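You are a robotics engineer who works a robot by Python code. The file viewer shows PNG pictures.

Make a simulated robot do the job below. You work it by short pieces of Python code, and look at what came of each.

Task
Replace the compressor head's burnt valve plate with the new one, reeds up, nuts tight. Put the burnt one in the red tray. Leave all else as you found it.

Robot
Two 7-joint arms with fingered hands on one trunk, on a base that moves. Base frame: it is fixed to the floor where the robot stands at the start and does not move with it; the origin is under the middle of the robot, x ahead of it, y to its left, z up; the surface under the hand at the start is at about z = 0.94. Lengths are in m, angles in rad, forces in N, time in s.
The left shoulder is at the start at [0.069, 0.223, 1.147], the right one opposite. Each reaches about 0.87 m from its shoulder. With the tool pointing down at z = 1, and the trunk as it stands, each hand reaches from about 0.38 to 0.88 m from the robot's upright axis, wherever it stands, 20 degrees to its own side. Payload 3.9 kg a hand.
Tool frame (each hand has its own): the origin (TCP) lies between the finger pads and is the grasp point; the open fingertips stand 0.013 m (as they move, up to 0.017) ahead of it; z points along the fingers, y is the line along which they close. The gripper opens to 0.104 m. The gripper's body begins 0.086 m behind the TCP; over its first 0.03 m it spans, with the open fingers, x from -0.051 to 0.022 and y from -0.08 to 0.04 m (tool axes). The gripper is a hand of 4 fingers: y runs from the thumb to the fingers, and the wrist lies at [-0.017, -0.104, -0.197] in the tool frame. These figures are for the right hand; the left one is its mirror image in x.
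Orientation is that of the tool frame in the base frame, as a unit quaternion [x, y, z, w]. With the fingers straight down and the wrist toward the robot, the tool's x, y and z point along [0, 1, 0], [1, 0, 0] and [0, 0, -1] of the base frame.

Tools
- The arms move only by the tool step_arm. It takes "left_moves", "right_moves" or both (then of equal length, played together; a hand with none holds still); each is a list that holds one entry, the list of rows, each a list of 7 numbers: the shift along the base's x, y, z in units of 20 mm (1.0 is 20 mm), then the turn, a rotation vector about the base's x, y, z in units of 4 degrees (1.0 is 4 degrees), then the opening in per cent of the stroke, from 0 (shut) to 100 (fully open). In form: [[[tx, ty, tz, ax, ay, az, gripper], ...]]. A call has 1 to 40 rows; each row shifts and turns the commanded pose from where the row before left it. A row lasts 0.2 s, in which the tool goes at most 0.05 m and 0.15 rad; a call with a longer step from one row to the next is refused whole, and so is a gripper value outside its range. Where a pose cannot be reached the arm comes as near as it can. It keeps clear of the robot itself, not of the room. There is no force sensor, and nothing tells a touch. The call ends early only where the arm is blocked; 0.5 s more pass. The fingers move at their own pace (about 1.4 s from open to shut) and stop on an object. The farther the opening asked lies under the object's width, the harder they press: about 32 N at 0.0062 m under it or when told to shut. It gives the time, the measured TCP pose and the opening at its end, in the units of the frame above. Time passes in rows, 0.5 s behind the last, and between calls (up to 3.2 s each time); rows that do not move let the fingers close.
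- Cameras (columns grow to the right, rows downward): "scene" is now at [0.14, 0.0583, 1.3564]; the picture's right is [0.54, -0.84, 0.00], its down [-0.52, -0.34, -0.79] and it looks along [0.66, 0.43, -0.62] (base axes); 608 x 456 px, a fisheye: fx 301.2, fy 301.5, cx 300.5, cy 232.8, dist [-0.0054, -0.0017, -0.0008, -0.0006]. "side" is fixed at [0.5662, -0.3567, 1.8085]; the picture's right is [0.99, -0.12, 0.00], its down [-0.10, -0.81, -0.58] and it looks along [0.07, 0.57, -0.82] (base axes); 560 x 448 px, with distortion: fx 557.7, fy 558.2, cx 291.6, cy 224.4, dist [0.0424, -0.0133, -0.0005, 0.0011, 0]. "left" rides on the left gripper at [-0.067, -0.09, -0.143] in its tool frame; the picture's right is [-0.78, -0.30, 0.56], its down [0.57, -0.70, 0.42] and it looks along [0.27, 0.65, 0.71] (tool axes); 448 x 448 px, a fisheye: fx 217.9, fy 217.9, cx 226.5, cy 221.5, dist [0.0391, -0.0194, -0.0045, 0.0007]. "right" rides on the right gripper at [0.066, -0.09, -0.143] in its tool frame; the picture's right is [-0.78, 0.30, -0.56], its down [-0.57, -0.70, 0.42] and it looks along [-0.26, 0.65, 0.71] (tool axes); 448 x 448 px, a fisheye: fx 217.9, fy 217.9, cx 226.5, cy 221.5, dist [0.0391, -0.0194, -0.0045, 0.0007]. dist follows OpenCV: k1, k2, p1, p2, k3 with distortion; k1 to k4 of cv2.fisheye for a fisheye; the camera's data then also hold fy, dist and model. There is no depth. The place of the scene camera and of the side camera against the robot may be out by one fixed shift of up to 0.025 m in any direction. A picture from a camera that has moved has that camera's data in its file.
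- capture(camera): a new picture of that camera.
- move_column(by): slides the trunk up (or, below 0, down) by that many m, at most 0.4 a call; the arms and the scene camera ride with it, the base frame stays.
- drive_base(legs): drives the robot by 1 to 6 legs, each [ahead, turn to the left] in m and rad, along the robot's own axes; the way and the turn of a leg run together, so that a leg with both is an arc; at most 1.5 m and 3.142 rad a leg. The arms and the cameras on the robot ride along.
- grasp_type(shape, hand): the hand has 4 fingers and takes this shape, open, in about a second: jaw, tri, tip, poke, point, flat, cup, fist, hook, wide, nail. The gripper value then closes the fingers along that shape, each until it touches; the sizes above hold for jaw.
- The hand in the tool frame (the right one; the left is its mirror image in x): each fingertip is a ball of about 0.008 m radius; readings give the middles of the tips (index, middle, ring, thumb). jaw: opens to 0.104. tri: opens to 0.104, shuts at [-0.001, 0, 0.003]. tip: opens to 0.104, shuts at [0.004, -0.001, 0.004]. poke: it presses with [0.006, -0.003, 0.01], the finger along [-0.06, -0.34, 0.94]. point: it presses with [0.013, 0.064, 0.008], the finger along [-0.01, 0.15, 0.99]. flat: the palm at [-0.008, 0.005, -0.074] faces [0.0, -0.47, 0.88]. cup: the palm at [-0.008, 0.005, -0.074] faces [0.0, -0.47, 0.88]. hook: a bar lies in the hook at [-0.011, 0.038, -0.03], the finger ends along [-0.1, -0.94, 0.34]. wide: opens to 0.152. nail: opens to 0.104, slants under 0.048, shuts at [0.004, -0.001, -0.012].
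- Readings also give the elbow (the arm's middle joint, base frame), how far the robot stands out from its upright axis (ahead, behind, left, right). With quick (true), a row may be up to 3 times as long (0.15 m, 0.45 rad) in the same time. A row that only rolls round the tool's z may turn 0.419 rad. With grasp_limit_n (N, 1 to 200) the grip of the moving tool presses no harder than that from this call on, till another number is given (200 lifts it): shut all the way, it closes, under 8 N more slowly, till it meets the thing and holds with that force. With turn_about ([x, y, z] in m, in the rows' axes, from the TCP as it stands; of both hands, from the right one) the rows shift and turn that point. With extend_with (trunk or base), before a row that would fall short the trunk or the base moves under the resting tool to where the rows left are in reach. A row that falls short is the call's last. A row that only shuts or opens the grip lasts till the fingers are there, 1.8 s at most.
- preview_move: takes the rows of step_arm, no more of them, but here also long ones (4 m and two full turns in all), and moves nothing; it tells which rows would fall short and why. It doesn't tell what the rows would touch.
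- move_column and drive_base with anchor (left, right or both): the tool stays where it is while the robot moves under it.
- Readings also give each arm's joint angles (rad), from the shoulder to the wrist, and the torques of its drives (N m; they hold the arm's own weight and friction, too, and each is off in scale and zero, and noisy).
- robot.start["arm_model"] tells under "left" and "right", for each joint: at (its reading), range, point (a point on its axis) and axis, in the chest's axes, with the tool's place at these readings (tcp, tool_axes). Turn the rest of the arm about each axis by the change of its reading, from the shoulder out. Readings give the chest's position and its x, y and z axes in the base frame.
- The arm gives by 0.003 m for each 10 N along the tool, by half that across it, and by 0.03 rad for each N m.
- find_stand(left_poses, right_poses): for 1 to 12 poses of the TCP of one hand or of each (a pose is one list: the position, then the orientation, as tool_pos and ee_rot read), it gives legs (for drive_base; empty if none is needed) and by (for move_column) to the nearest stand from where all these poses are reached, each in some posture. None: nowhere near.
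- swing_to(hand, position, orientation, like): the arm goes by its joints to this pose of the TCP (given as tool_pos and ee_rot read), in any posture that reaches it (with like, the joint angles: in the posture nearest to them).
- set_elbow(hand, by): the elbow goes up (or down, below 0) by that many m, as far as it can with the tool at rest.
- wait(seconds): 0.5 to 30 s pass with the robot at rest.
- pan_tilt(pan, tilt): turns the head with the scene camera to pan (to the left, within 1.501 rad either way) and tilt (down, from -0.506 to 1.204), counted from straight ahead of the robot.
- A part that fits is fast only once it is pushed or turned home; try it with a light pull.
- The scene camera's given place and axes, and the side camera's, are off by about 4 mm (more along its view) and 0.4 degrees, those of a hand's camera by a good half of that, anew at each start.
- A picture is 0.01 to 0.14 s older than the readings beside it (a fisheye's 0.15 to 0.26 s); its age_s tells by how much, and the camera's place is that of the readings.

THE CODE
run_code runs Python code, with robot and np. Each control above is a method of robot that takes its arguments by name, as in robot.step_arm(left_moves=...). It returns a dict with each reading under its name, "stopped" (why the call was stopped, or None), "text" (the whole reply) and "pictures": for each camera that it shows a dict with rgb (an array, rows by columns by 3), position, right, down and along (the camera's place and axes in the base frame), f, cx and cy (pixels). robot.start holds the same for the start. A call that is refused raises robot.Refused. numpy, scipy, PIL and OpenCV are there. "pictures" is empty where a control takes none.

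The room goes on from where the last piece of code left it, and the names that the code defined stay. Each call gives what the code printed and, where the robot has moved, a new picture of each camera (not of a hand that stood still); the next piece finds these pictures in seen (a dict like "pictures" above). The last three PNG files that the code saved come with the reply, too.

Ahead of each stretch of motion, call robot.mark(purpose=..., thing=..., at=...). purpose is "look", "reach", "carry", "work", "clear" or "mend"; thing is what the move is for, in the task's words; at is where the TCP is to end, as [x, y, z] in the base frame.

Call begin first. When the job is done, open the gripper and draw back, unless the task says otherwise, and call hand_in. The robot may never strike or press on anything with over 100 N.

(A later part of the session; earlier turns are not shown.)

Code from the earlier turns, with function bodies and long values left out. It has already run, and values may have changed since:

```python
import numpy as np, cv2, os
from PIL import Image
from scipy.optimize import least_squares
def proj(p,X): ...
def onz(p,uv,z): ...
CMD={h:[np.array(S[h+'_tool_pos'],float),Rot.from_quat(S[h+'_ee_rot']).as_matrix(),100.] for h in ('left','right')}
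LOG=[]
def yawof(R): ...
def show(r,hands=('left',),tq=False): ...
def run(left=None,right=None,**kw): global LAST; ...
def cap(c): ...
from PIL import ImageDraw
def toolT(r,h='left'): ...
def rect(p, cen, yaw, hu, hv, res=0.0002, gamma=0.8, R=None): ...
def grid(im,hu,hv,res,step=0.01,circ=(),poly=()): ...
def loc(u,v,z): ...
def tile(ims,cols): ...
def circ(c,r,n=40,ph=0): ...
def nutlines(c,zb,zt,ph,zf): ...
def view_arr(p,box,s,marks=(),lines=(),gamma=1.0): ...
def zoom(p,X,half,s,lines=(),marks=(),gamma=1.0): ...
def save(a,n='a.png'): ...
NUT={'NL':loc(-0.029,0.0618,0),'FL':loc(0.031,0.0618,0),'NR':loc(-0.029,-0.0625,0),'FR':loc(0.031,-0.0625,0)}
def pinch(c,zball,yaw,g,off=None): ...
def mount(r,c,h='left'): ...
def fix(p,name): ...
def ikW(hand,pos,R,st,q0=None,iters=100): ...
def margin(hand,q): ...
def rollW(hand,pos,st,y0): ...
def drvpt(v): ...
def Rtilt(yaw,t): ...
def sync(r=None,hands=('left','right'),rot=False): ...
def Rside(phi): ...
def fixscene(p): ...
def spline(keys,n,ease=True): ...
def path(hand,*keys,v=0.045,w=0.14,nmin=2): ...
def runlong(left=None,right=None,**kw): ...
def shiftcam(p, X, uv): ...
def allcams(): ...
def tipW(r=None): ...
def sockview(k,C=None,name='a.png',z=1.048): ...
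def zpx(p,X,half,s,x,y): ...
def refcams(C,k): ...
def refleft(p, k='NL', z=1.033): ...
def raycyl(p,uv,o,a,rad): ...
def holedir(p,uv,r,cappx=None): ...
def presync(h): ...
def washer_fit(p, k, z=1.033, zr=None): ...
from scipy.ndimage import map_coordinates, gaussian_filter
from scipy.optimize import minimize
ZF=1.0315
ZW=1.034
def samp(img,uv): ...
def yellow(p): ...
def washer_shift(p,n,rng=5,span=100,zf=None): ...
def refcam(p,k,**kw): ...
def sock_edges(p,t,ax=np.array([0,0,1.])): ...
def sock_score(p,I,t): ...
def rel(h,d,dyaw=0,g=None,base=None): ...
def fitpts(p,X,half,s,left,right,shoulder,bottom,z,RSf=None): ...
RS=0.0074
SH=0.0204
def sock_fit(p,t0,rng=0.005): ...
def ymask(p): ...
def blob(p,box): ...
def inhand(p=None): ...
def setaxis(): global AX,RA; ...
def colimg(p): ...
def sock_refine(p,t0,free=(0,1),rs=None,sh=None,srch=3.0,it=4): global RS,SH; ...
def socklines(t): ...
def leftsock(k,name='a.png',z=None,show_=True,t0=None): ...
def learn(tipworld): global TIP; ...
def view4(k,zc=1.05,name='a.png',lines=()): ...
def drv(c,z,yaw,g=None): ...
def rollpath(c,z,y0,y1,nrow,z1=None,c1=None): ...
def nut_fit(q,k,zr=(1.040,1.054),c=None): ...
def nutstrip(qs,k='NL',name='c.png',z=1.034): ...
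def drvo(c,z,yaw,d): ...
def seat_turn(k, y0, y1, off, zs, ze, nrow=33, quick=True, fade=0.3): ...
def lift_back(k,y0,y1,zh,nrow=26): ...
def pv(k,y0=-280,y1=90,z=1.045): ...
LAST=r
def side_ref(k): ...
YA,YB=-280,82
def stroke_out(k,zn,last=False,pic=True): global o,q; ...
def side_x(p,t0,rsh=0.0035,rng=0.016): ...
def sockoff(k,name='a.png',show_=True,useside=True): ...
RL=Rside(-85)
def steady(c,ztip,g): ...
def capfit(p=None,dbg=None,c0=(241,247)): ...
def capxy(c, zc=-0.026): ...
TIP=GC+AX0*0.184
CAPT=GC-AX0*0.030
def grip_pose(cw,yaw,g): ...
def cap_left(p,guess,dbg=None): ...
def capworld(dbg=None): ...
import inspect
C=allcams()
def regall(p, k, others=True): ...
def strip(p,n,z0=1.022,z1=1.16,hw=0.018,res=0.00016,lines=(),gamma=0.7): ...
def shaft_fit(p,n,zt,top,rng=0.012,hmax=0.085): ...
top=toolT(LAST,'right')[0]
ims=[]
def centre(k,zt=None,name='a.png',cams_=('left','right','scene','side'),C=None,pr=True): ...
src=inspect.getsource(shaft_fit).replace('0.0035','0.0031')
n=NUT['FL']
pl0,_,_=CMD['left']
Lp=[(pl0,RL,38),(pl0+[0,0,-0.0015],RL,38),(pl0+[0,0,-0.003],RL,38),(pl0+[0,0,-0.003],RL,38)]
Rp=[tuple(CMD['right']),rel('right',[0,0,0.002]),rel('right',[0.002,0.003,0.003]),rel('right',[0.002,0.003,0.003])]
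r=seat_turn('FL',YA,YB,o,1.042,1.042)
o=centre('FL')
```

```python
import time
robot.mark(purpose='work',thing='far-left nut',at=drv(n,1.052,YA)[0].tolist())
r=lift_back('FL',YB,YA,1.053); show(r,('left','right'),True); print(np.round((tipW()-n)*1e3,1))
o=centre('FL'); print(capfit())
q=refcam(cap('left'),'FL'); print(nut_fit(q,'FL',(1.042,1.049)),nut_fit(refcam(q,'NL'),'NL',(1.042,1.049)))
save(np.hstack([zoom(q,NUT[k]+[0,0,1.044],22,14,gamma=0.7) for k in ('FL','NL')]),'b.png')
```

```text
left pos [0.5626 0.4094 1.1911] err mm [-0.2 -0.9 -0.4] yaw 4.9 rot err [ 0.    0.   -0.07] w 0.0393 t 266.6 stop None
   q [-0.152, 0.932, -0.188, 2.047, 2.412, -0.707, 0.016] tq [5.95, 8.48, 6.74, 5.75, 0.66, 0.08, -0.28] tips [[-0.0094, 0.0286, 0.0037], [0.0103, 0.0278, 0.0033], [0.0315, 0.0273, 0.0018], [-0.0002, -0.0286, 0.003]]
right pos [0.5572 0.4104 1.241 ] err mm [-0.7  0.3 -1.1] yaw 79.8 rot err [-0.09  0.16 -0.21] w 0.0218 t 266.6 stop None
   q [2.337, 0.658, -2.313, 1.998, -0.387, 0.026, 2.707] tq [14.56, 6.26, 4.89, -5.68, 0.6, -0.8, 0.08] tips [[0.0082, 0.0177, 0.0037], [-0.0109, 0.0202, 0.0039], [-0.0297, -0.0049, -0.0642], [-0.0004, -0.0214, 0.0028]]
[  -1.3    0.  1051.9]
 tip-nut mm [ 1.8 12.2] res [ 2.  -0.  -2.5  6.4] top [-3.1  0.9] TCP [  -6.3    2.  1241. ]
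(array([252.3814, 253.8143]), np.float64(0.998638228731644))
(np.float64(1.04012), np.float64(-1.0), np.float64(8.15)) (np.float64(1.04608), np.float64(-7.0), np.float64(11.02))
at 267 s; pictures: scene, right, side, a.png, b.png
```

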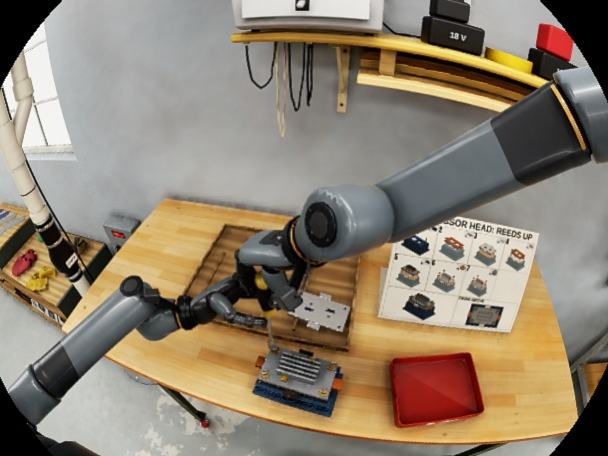

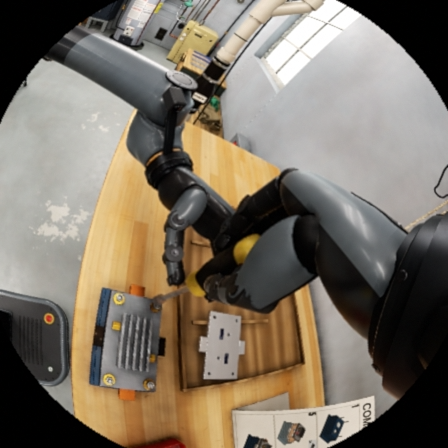

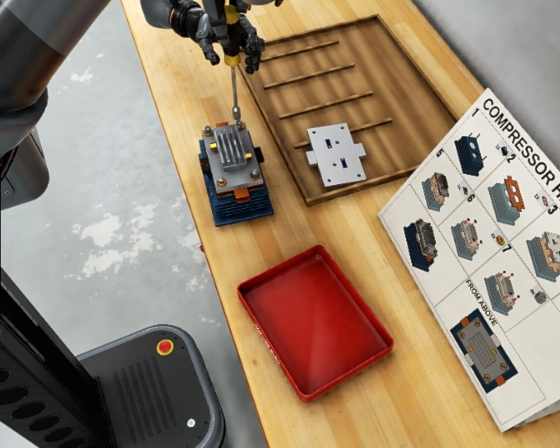

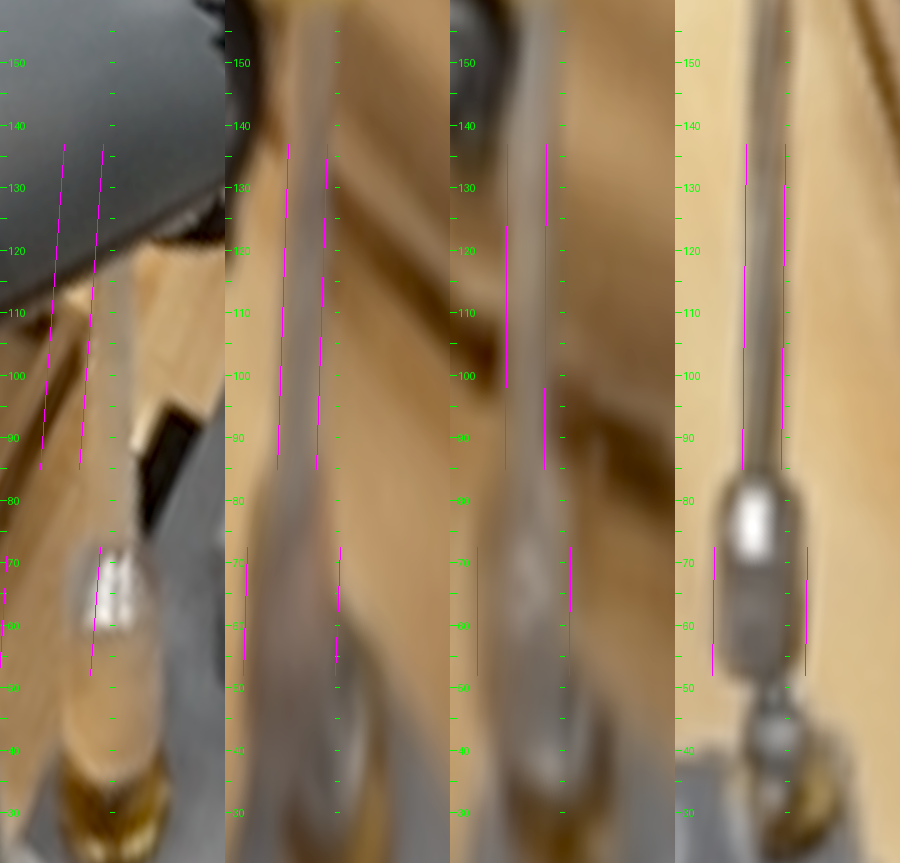

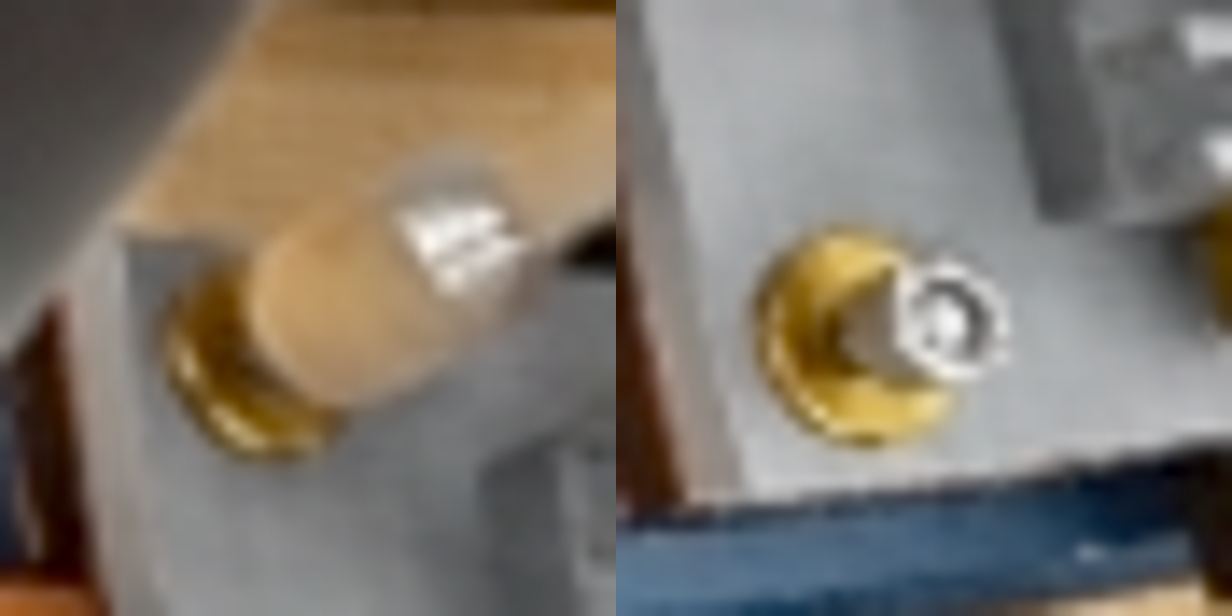

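```python
def shaft_score(p,n,zt,top,hmax=0.085):
    I=colimg(p); d=n-p['position']; e=np.cross(d,[0,0,1.]); e/=np.linalg.norm(e); st=(top-n)@e; H=top[2]-zt; f=np.array([-e[1],e[0],0])
    hs=np.r_[np.linspace(0.006,0.02,8),np.linspace(0.036,hmax,14)]; rr=np.where(hs<0.025,RS-0.0002,0.0031)
    px=np.linalg.norm(n+[0,0,zt]-p['position'])/p['f']*0.8
    def sc(s0,s1):
        c=n*[1,1,0]+e*(s0+(s1-s0)*hs[:,None]/H)+np.c_[0*hs,0*hs,zt+hs]
        U=proj(p,np.vstack([c+sg*e*(rr[:,None]+o_) for sg in (-1,1) for o_ in (-px,px)])); V=samp(I,U).reshape(2,2,len(hs),3)
        g=np.sqrt(np.minimum(np.linalg.norm(V[:,0]-V[:,1],axis=2),90)+4).mean(1).sum()
        ins=np.sqrt(np.linalg.norm(V[0,0]-V[1,0],axis=1)+4).mean()
        return g-0.5*ins-0.1*((s1-st)/0.003)**2
    def L(s0,s1): return [[(s0+(s1-s0)*h/H+sg*r_,zt+h) for h in hh] for sg in (-1,1) for r_,hh in ((RS,(0,SH)),(0.0031,(0.033,hmax)))]
    return sc,e,st,L
def centre(k,zt=None,name='a.png',cams_=('left','right','scene','side'),C=None,pr=True,rng=0.012,top=None):
    global CC
    n=NUT[k]; C=allcams() if C is None else C; CC=C; top=toolT(LAST,'right')[0] if top is None else top; zt=tipW()[2] if zt is None else zt
    ss=np.arange(-rng*1.45,rng*1.45,0.0004); gx=np.arange(-rng,rng,0.0003); GX,GY=np.meshgrid(gx,gx); T=0; F={}
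    for c in cams_:
        q=refcam(C[c],k,rng=3.5); sc,e,st,L=shaft_score(q,n,zt,top); S=np.array([[sc(a,st+b) for b in (-0.004,-0.002,0,0.002,0.004)] for a in ss])
        F[c]=(q,sc,e,st,L,S); T=T+np.interp(GX*e[0]+GY*e[1],ss,gaussian_filter(S.max(1),1.5))
    j=np.unravel_index(T.argmax(),T.shape); x0=np.array([GX[j],GY[j]])
    A=[];b=[];b1=[];w=[];ims=[]
    for c in cams_:
        q,sc,e,st,L,S=F[c]; a0=x0@e[:2]; i=np.argmin(abs(ss-a0)); z0=np.array([a0,st+(S[i].argmax()-2)*0.002])*1e3
        o_=minimize(lambda x:-sc(x[0]*1e-3,x[1]*1e-3)+0.1*(x[0]-z0[0])**2,z0,method='Nelder-Mead',options=dict(initial_simplex=z0+[[0,0],[.4,0],[0,1]],xatol=.02,fatol=1e-3)); s0,s1=o_.x*1e-3
        A.append(e[:2]); b.append(s0); b1.append(s1); w.append({'left':0.8,'right':1,'scene':0.7,'side':1.2}[c]); ims.append(strip(q,n,lines=L(s0,s1),z1=1.135))
    A=np.array(A); b=np.array(b); w=np.array(w)
    x=least_squares(lambda x:w*(A@x-b*1e3),x0*1e3,loss='soft_l1',f_scale=0.6).x*1e-3
    x1=np.linalg.lstsq(A,np.array(b1),rcond=None)[0]
    if name: save(np.hstack(ims),name)
    centre.res=np.abs(A@x-b).max(); centre.top=x1; centre.im=np.hstack(ims)
    if pr: print(' tip-nut mm',np.round(x*1e3,1),'res',np.round((A@x-b)*1e3,1),'top',np.round(x1*1e3,1),'TCP',np.round((top-n)*1e3,1))
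    return x
t_=time.time(); o=centre('FL'); print(time.time()-t_); o=centre('FL')
```

```text
tip-nut mm [-4.2  5.7] res [ 0.1  0.4 -2.1  0. ] top [-3.9  1. ] TCP [  -6.3    2.  1241. ]
3.40474796295166
 tip-nut mm [-4.1  5.7] res [ 0.1  0.5 -1.7  0. ] top [-3.7  0.9] TCP [  -6.3    2.  1241. ]
at 267 s; pictures: a.png
```

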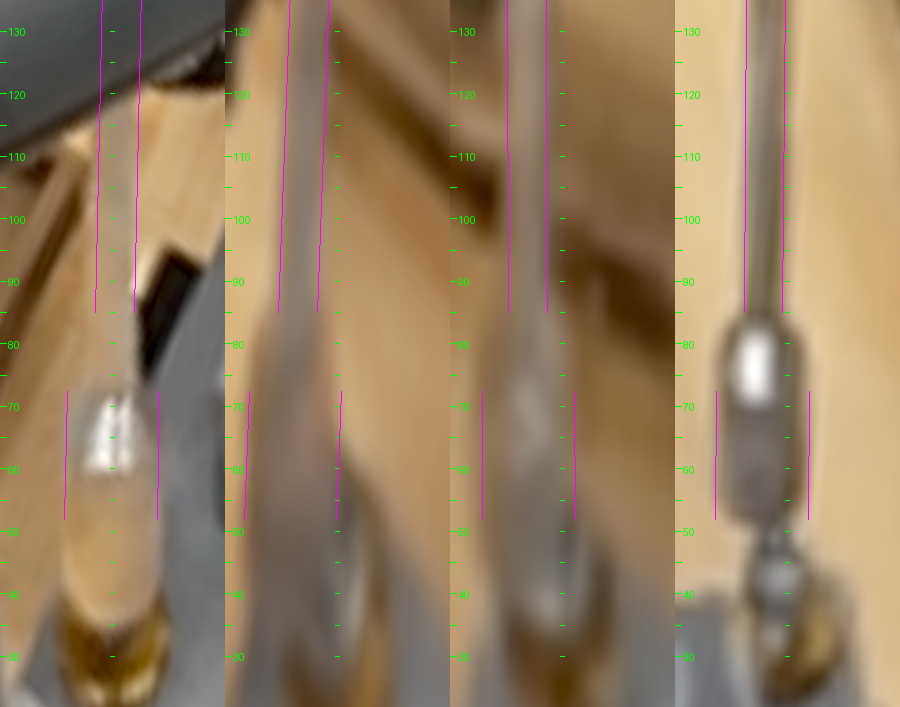

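```python
def relearn(k,o,zt=None,gx=-0.002,gy=0.0):
    global CAPT
    zt=tipW()[2] if zt is None else zt
    learn(NUT[k]+[o[0],o[1],zt]); g0=np.array([gx,gy,0]); CAPT=g0-(TIP-g0)/TIP[2]*0.029; setaxis()
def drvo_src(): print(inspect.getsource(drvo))
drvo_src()
tip_cmd=CMD['right'][0]+CMD['right'][1]@TIP
relearn('FL',o); print(TIP,CAPT,AX)
robot.mark(purpose='work',thing='far-left nut',at=drv(n,1.043,-100)[0].tolist())
r=seat_turn('FL',YA,-100,o,1.0425,1.0425,nrow=17); show(r,('right',),True); print(np.round((tipW()-n)*1e3,1))
o=centre('FL'); print(capfit())
```

```text
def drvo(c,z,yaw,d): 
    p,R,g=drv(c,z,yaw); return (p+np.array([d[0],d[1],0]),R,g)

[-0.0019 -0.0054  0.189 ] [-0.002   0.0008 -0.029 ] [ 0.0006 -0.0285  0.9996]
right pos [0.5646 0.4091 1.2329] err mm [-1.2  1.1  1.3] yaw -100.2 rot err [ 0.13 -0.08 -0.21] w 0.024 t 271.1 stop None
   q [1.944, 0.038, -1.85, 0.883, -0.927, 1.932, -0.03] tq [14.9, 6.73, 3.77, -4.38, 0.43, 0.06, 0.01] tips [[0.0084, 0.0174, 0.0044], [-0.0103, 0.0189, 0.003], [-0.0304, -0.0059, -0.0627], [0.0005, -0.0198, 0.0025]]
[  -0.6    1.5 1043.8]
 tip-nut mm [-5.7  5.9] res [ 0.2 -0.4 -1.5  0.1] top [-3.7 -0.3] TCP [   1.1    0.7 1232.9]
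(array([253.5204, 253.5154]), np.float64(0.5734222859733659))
at 271 s; pictures: scene, right, side, a.png
```

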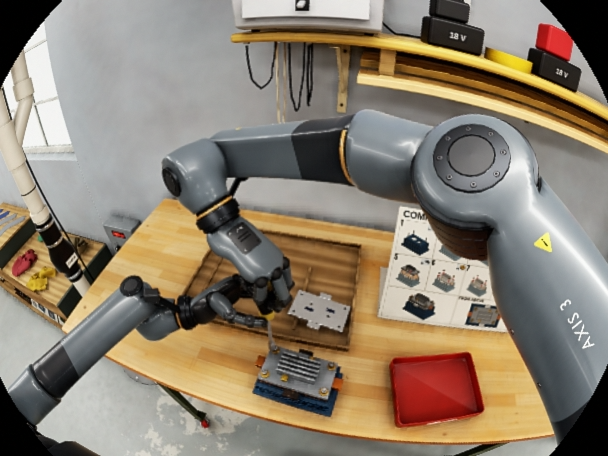

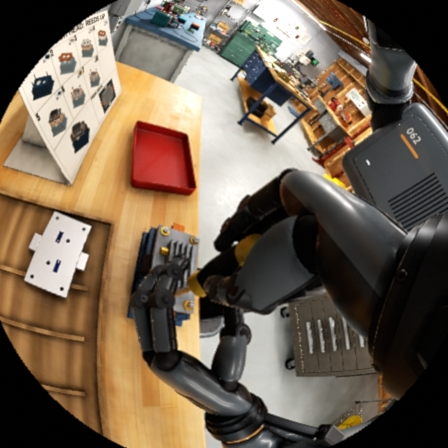

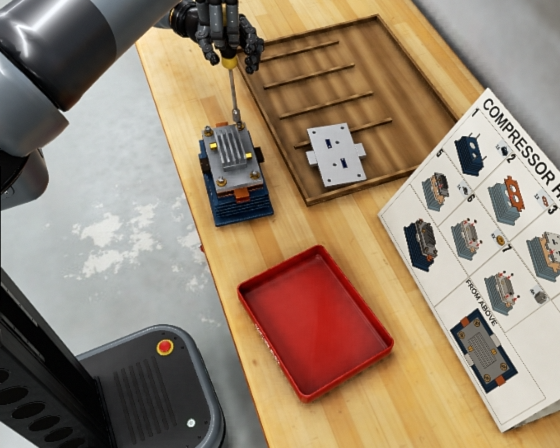

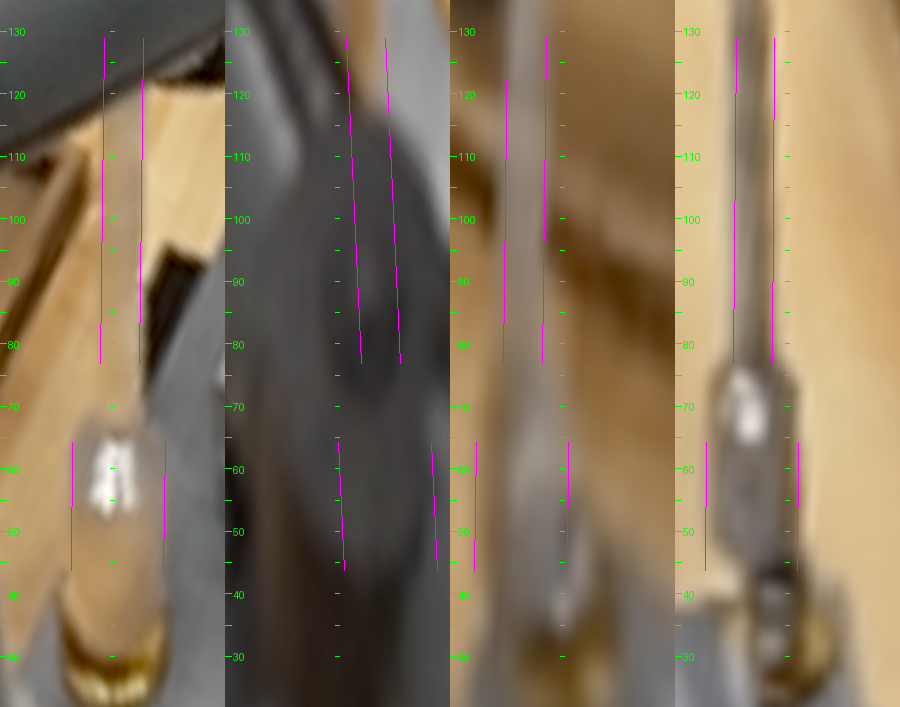

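```python
presync('right')
robot.mark(purpose='clear',thing='far-left nut',at=rel('right',[0,0,0.014])[0].tolist())
r=run(right=[rel('right',[0,0,0.007]),rel('right',[0,0,0.014]),rel('right',[0,0,0.014])]); show(r,('right',),True); print(np.round((tipW()-n)*1e3,1))
o=centre('FL',cams_=('left','scene','side')); print(capfit())
q=refcam(cap('left'),'FL'); print(nut_fit(q,'FL',(1.042,1.049)),nut_fit(refcam(q,'NL'),'NL',(1.042,1.049)))
sd=fix(cap('side'),'side')
save(np.vstack([np.hstack([zoom(q,NUT[k]+[0,0,1.044],22,14,gamma=0.7) for k in ('FL','NL')]),np.hstack([zoom(sd,NUT[k]+[0,0,1.044],14,22,gamma=0.7) for k in ('FL','NL')])]),'b.png')
```

```text
right pos [0.5651 0.4084 1.2449] err mm [-0.7  0.4 -0.7] yaw -100.1 rot err [ 0.13 -0.07 -0.1 ] w 0.0231 t 272.2 stop None
   q [1.962, 0.051, -1.84, 0.895, -0.923, 1.948, -0.026] tq [17.55, 8.47, 4.96, -5.85, 0.7, 0.89, 0.04] tips [[0.0084, 0.0174, 0.0044], [-0.011, 0.0195, 0.0037], [-0.0283, -0.0065, -0.0604], [-0.0001, -0.0215, 0.0029]]
[  -0.1    0.8 1055.8]
 tip-nut mm [-6.  -1.4] res [-1.5  1.  -0.5] top [-3.4  5.9] TCP [   1.6    0.  1244.9]
(array([253.8673, 254.2124]), np.float64(0.7919423028961429))
(np.float64(1.04533), np.float64(3.5), np.float64(4.23)) (np.float64(1.04643), np.float64(-7.7), np.float64(10.19))
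at 272 s; pictures: scene, right, side, a.png, b.png
```

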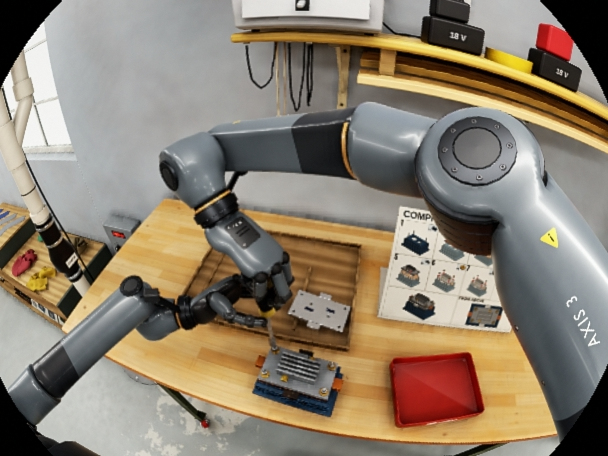

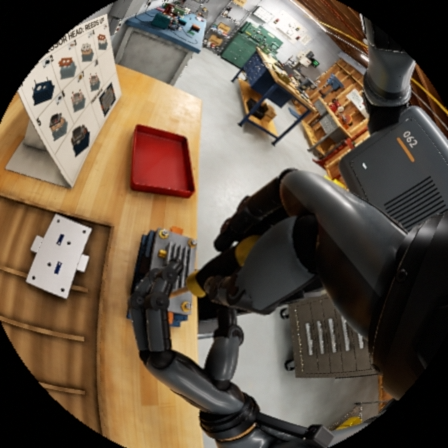

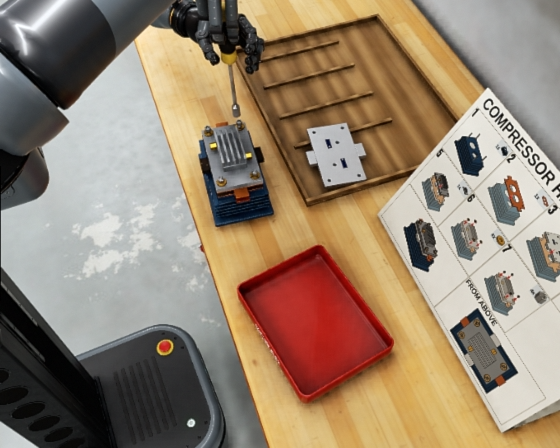

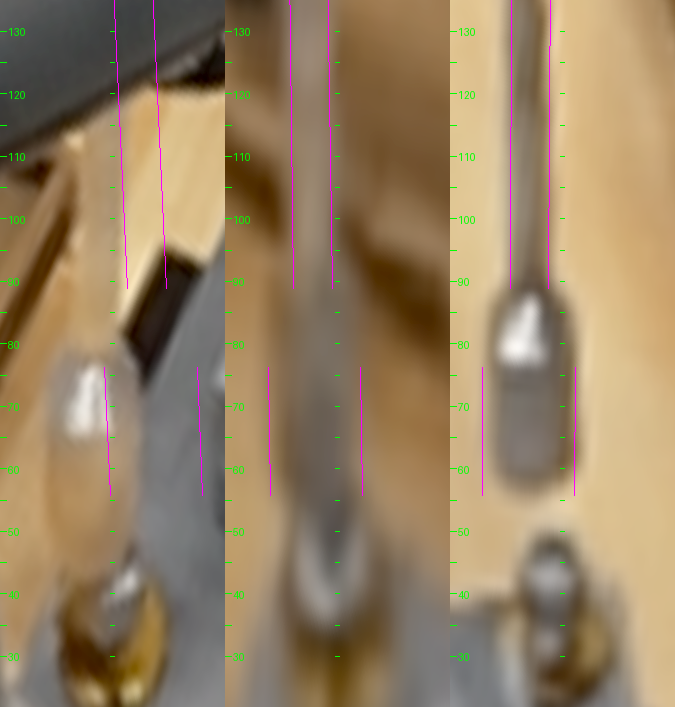

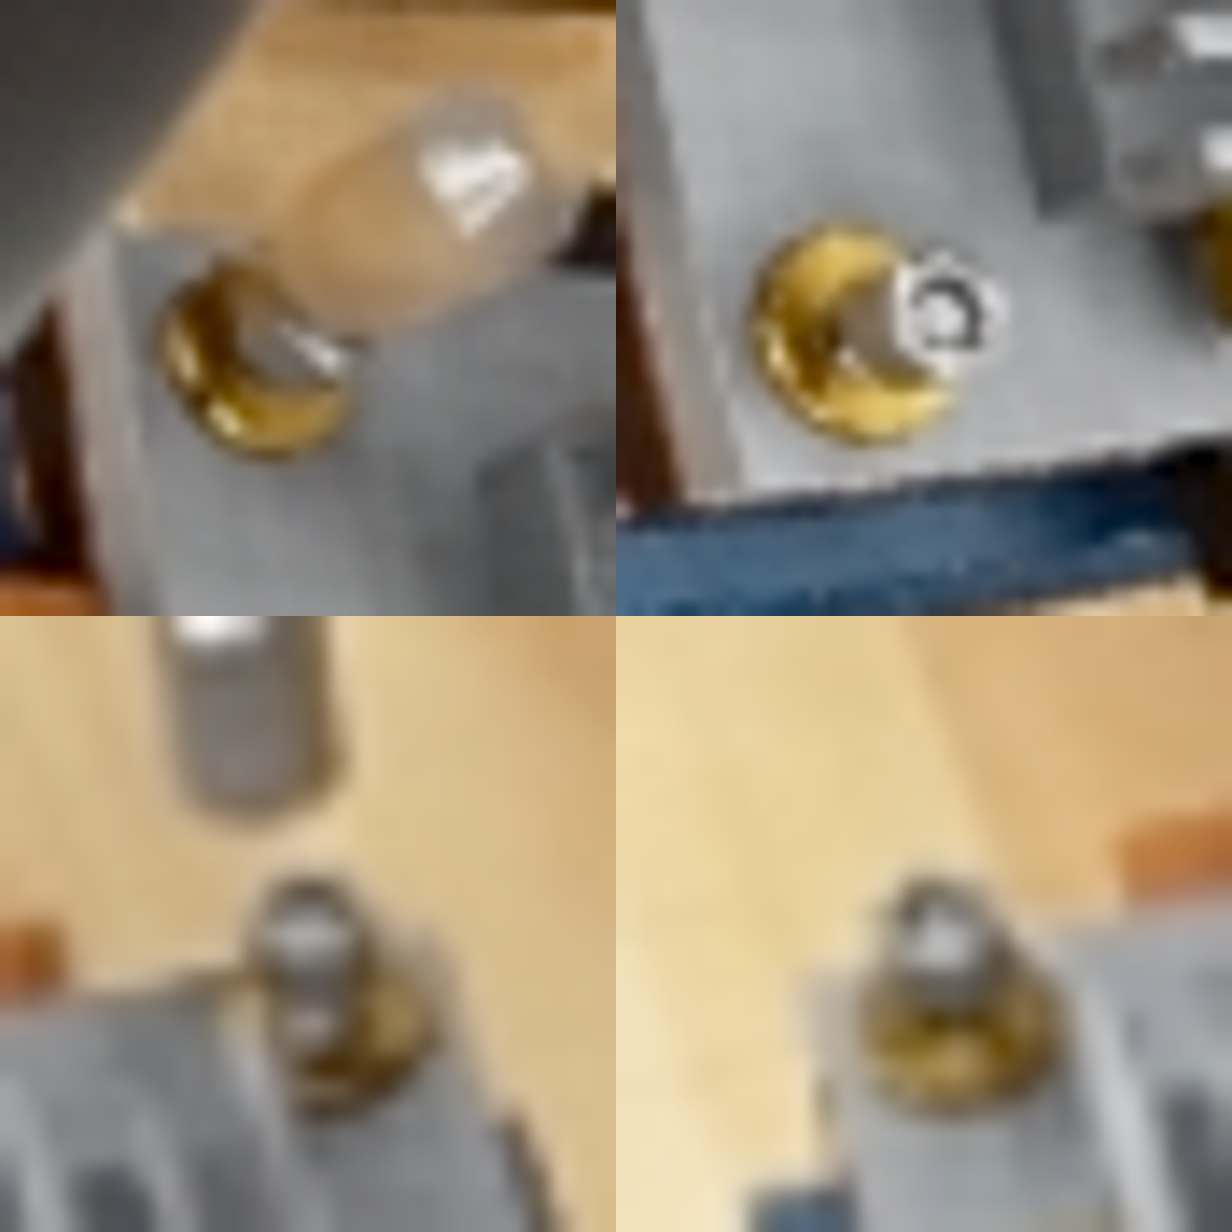

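```python
C=allcams(); p=C['right']
Ls=[circ(NUT[k]+[0,0,ZW],0.009) for k in NUT]
X=loc(0,0,1.03)
save(np.hstack([zoom(p,X,60,6,gamma=0.7),zoom(p,X,60,6,Ls,gamma=0.7)]),'a.png')
for k in ('FR','NR','NL'):
    s,sc=washer_shift(p,NUT[k],rng=4); Xw=onz(p,proj(p,NUT[k]+[0,0,ZF])+s,ZF); print(k,s,sc,np.round((Xw-NUT[k])*1e3,1))
print(p['position'],mount(LAST,p,'right'))
o=centre('FL',cams_=('left','scene','side'),name='b.png')
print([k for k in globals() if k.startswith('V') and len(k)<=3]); print(LOG[-1].keys())
```

```text
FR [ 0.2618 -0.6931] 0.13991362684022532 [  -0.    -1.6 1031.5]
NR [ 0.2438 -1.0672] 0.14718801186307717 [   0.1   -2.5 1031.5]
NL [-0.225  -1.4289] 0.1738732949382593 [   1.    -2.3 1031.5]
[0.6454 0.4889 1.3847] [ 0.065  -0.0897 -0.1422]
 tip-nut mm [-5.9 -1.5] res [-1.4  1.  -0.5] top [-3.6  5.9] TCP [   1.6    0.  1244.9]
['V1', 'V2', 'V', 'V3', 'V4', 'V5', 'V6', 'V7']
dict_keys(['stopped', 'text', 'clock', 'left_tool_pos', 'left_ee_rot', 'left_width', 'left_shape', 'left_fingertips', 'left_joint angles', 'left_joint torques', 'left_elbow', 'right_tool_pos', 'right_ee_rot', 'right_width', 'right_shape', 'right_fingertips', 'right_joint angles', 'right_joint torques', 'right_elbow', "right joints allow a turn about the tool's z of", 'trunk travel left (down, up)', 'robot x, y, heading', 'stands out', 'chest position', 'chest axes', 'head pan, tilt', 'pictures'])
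at 272 s; pictures: a.png, b.png
```

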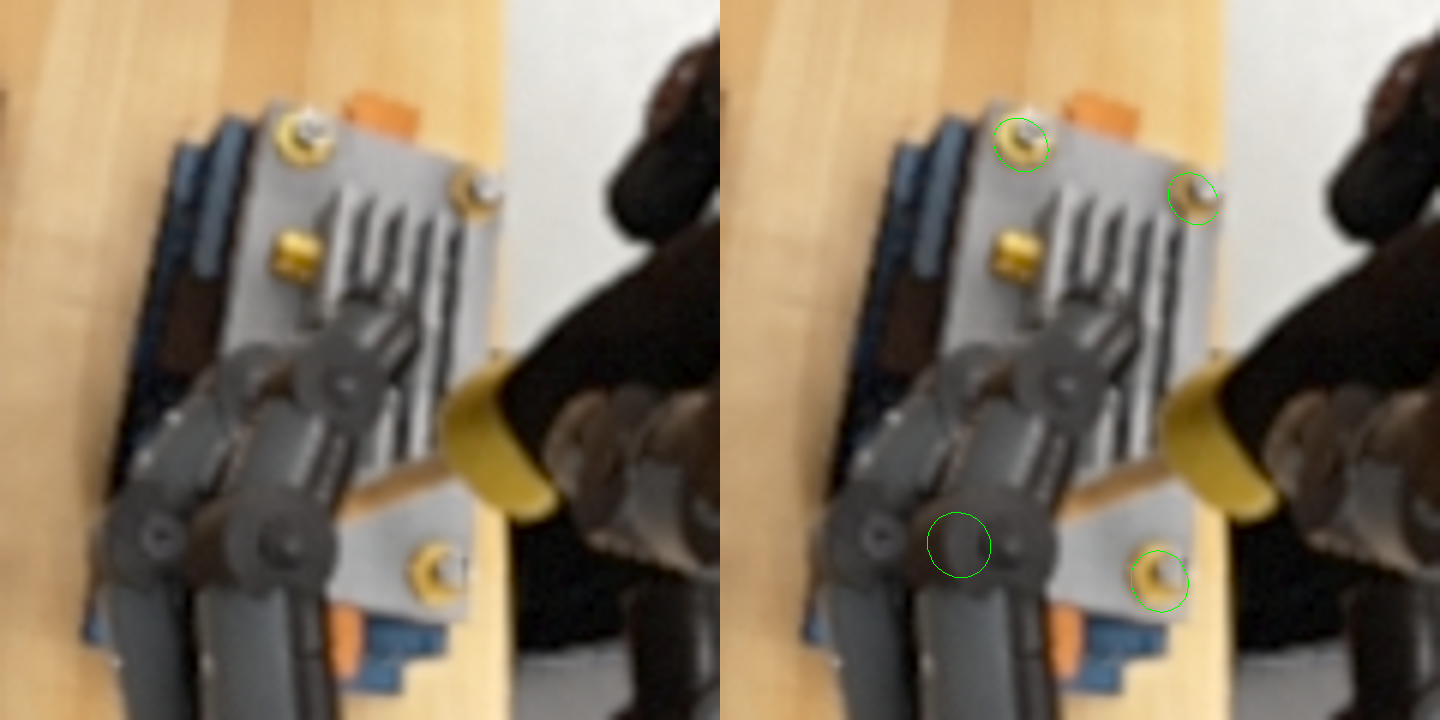

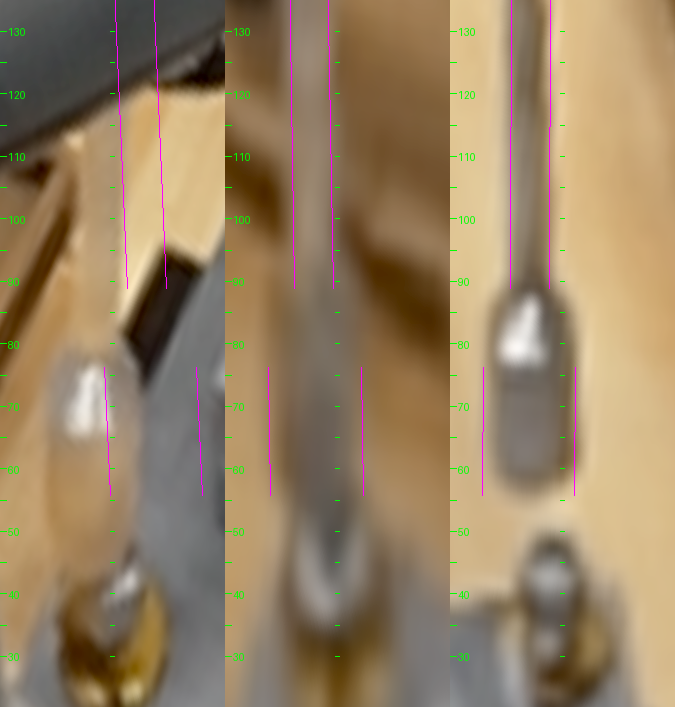

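```python
NUT0={k:v.copy() for k,v in NUT.items()}; BR=np.array([0.0002,-0.0028,0])
for k in NUT: NUT[k]=NUT0[k]+BR
def avgcap(c,n=4):
    ps=[cap(c) for i in range(n)]; p=dict(ps[0]); p['rgb']=np.mean([q['rgb'] for q in ps],0).round().astype(np.uint8); return p
REF={'side':fix(avgcap('side'),'side'),'scene':fixscene(avgcap('scene')),'left':avgcap('left')}
rows=[]
for c in ('side','scene','left'):
    ims=[]
    for k in ('NL','FL','NR','FR'):
        q=refcam(REF[c],k,rng=4); ims.append(strip(q,NUT[k],z0=1.012,z1=1.064,hw=0.016,res=0.00011))
        print(c,k,np.round(washer_shift(REF[c],NUT[k],rng=4)[0],2))
    rows.append(np.hstack(ims))
save(np.vstack(rows),'a.png')
```

```text
side NL [-0.43 -1.78]
side FL [ 0.12 -1.96]
side NR [-1.25 -1.39]
side FR [-0.96 -1.58]
scene NL [-1.1   0.19]
scene FL [-0.87  0.28]
scene NR [-1.31  0.72]
scene FR [-1.04  0.67]
left NL [-2.34  0.37]
left FL [-1.84  0.6 ]
left NR [-1.36  1.14]
left FR [-1.02  0.78]
at 272 s; pictures: a.png
```

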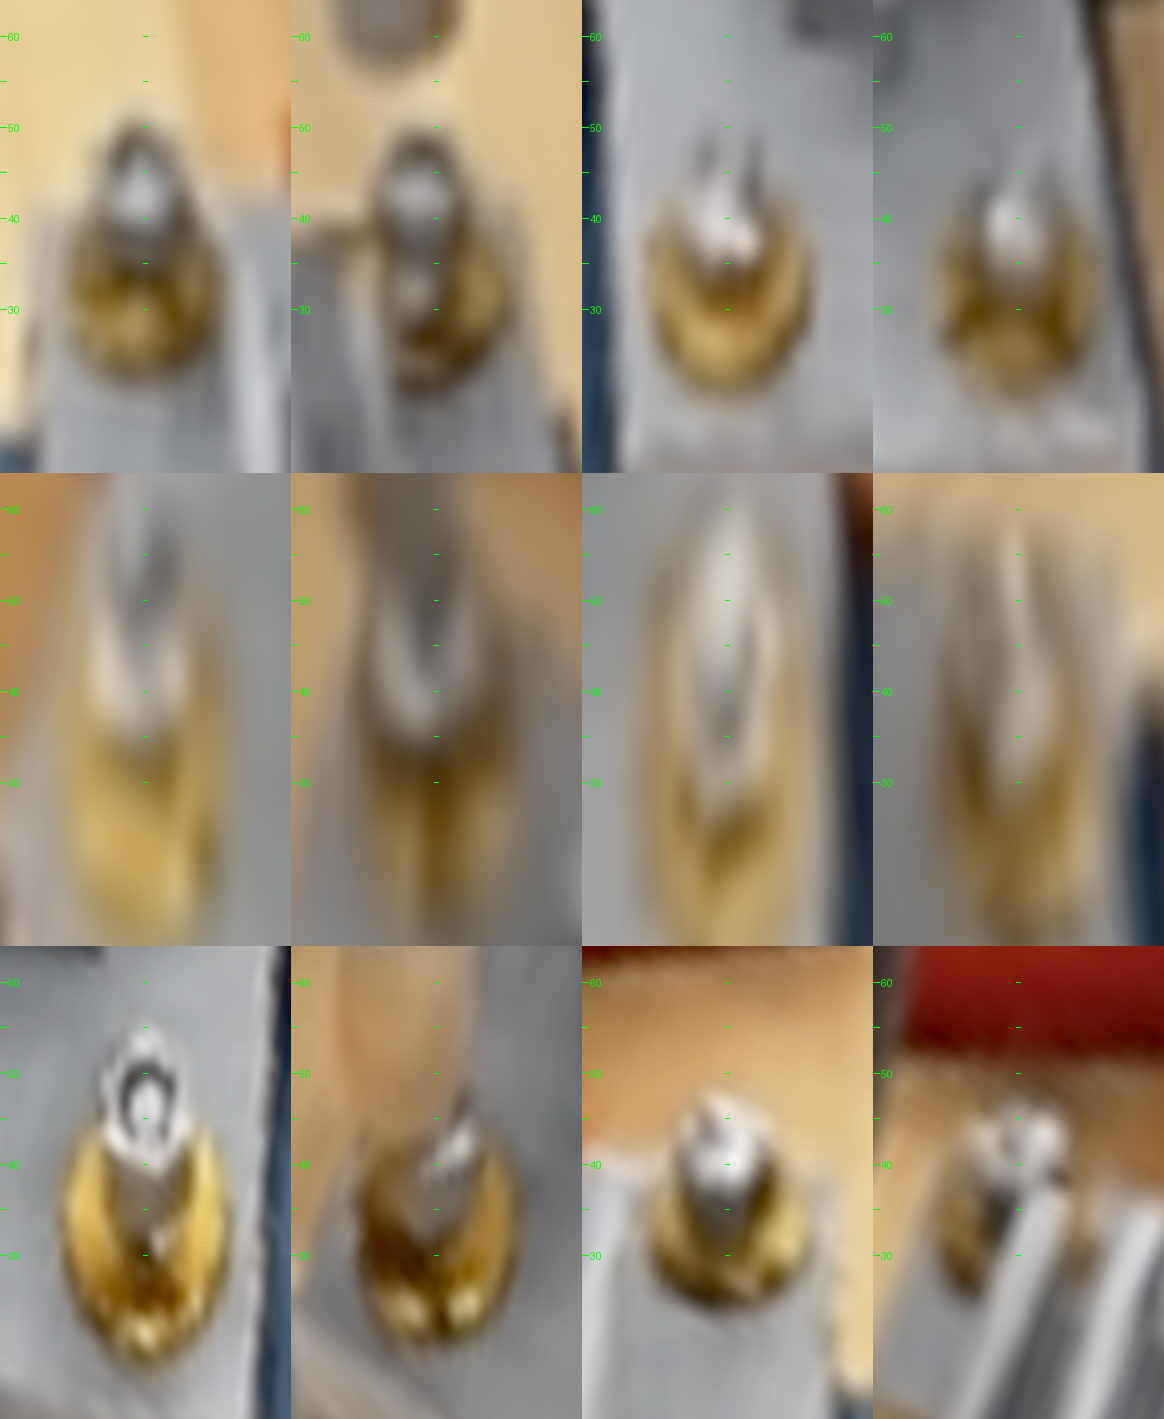

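```python
SIDESH={'NL':np.array([-0.5,-1.8]),'FL':np.array([-0.4,-1.85]),'NR':np.array([-1.25,-1.4]),'FR':np.array([-1.0,-1.55])}
def regc(p,c,k):
    X=NUT[k]+[0,0,ZF]
    if c=='side': return shiftcam(p,X,proj(p,X)+SIDESH[k])
    return refcam(p,k,rng=4.5)
def sil(p,t,ax=np.array([0,0,1.])):
    # outline of socket + cone + shaft as seen from p
    a=np.linspace(0,2*np.pi,48,endpoint=False); e=np.c_[np.cos(a),np.sin(a),0*a]
    U=np.vstack([proj(p,t+e*r_+ax*h) for r_,h in ((RS-0.0003,0),(RS-0.0003,SH),(0.0031,SH+0.008))])
    return cv2.convexHull(U.astype(np.float32))[:,0]
def over(p,t,half=24,s=12,gamma=0.7,X=None,draw=True):
    u=proj(p,t+[0,0,0.008] if X is None else X); box=(int(u[0])-half,int(u[1])-half,int(u[0])+half,int(u[1])+half)
    im=Image.fromarray(view_arr(p,box,s,gamma=gamma)); d=ImageDraw.Draw(im)
    if draw:
        H=(sil(p,t)-box[:2]+.5)*s-.5; d.line([tuple(x) for x in np.vstack([H,H[:1]])],fill=(255,0,255))
    return np.array(im)
t=NUT['FL']+[-0.003,0.0074,1.0565]
ims=[over(regc(REF[c],c,'FL'),t,draw=dr,half=h,s=s) for dr in (False,True) for c,h,s in (('left',24,10),('side',16,15),('scene',16,15))]
save(tile(ims,3),'a.png')
```

```text
at 272 s; pictures: a.png
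```

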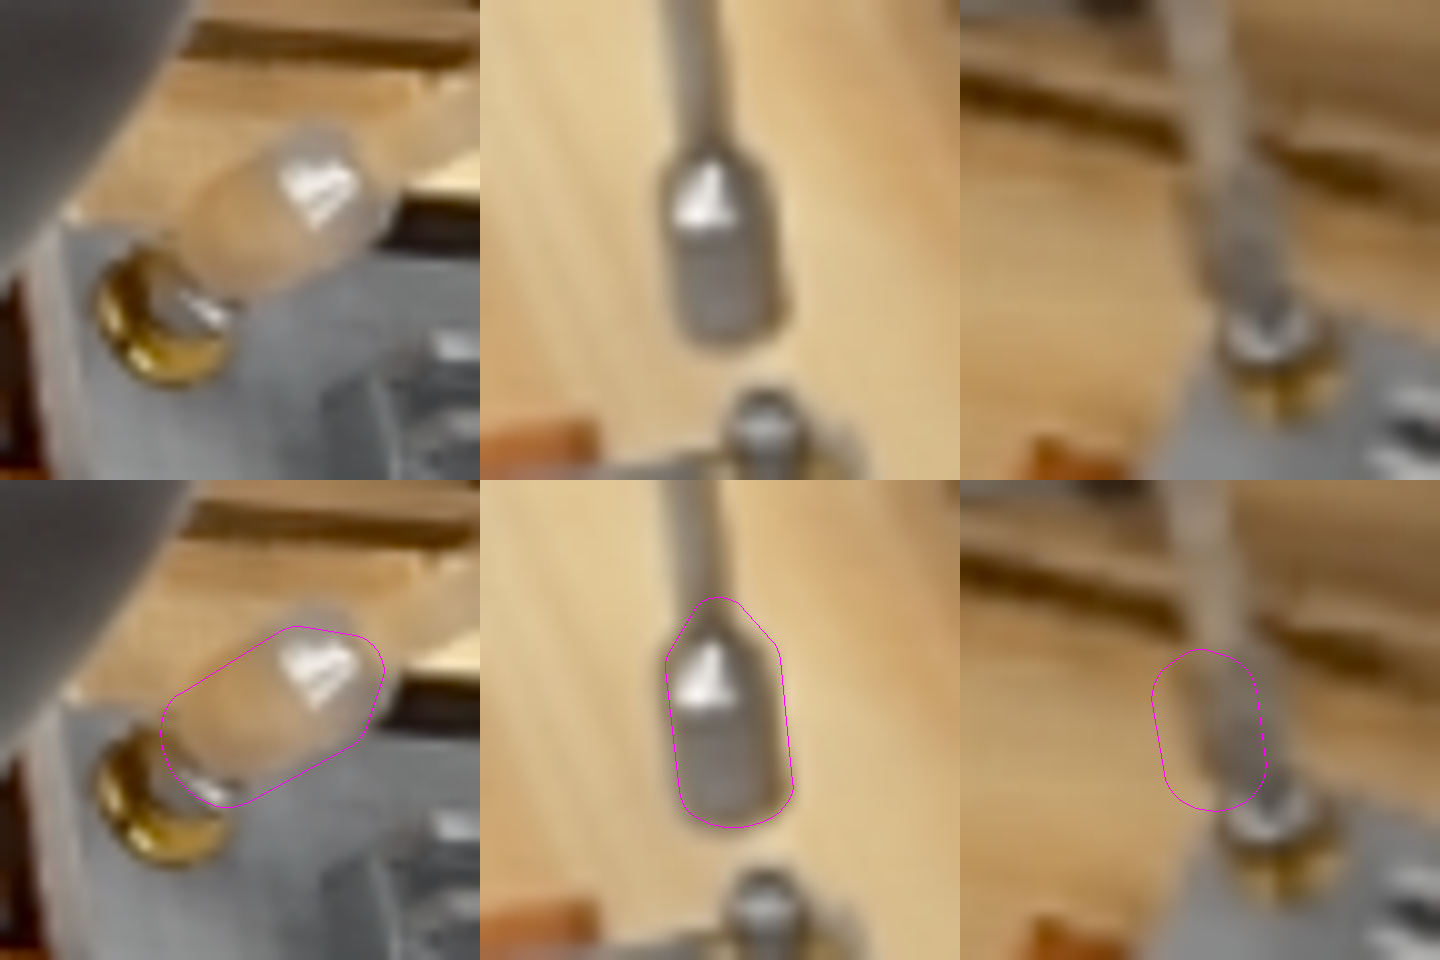

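```python
def rest(s=0.5):
    global LAST
    LAST=robot.wait(seconds=s); return LAST
r=rest(); show(r,('right',)); print(np.round((tipW()-NUT['FL'])*1e3,1))
REF={'side':fix(avgcap('side'),'side'),'scene':fixscene(avgcap('scene')),'left':avgcap('left')}
print({c:REF[c].get('age_s') for c in REF})
ims=[over(regc(REF[c],c,'FL'),t,draw=dr,half=h,s=s) for dr in (False,True) for c,h,s in (('left',24,10),('side',16,15),('scene',16,15))]
save(tile(ims,3),'a.png')
```

```text
right pos [0.565  0.4083 1.2449] err mm [-0.8  0.3 -0.7] yaw -100.1 rot err [ 0.12 -0.19 -0.1 ] w 0.0228 t 272.7 stop None
[   0.     3.5 1055.8]
{'side': 0.098, 'scene': 0.201, 'left': 0.154}
at 273 s; pictures: scene, side, a.png
```

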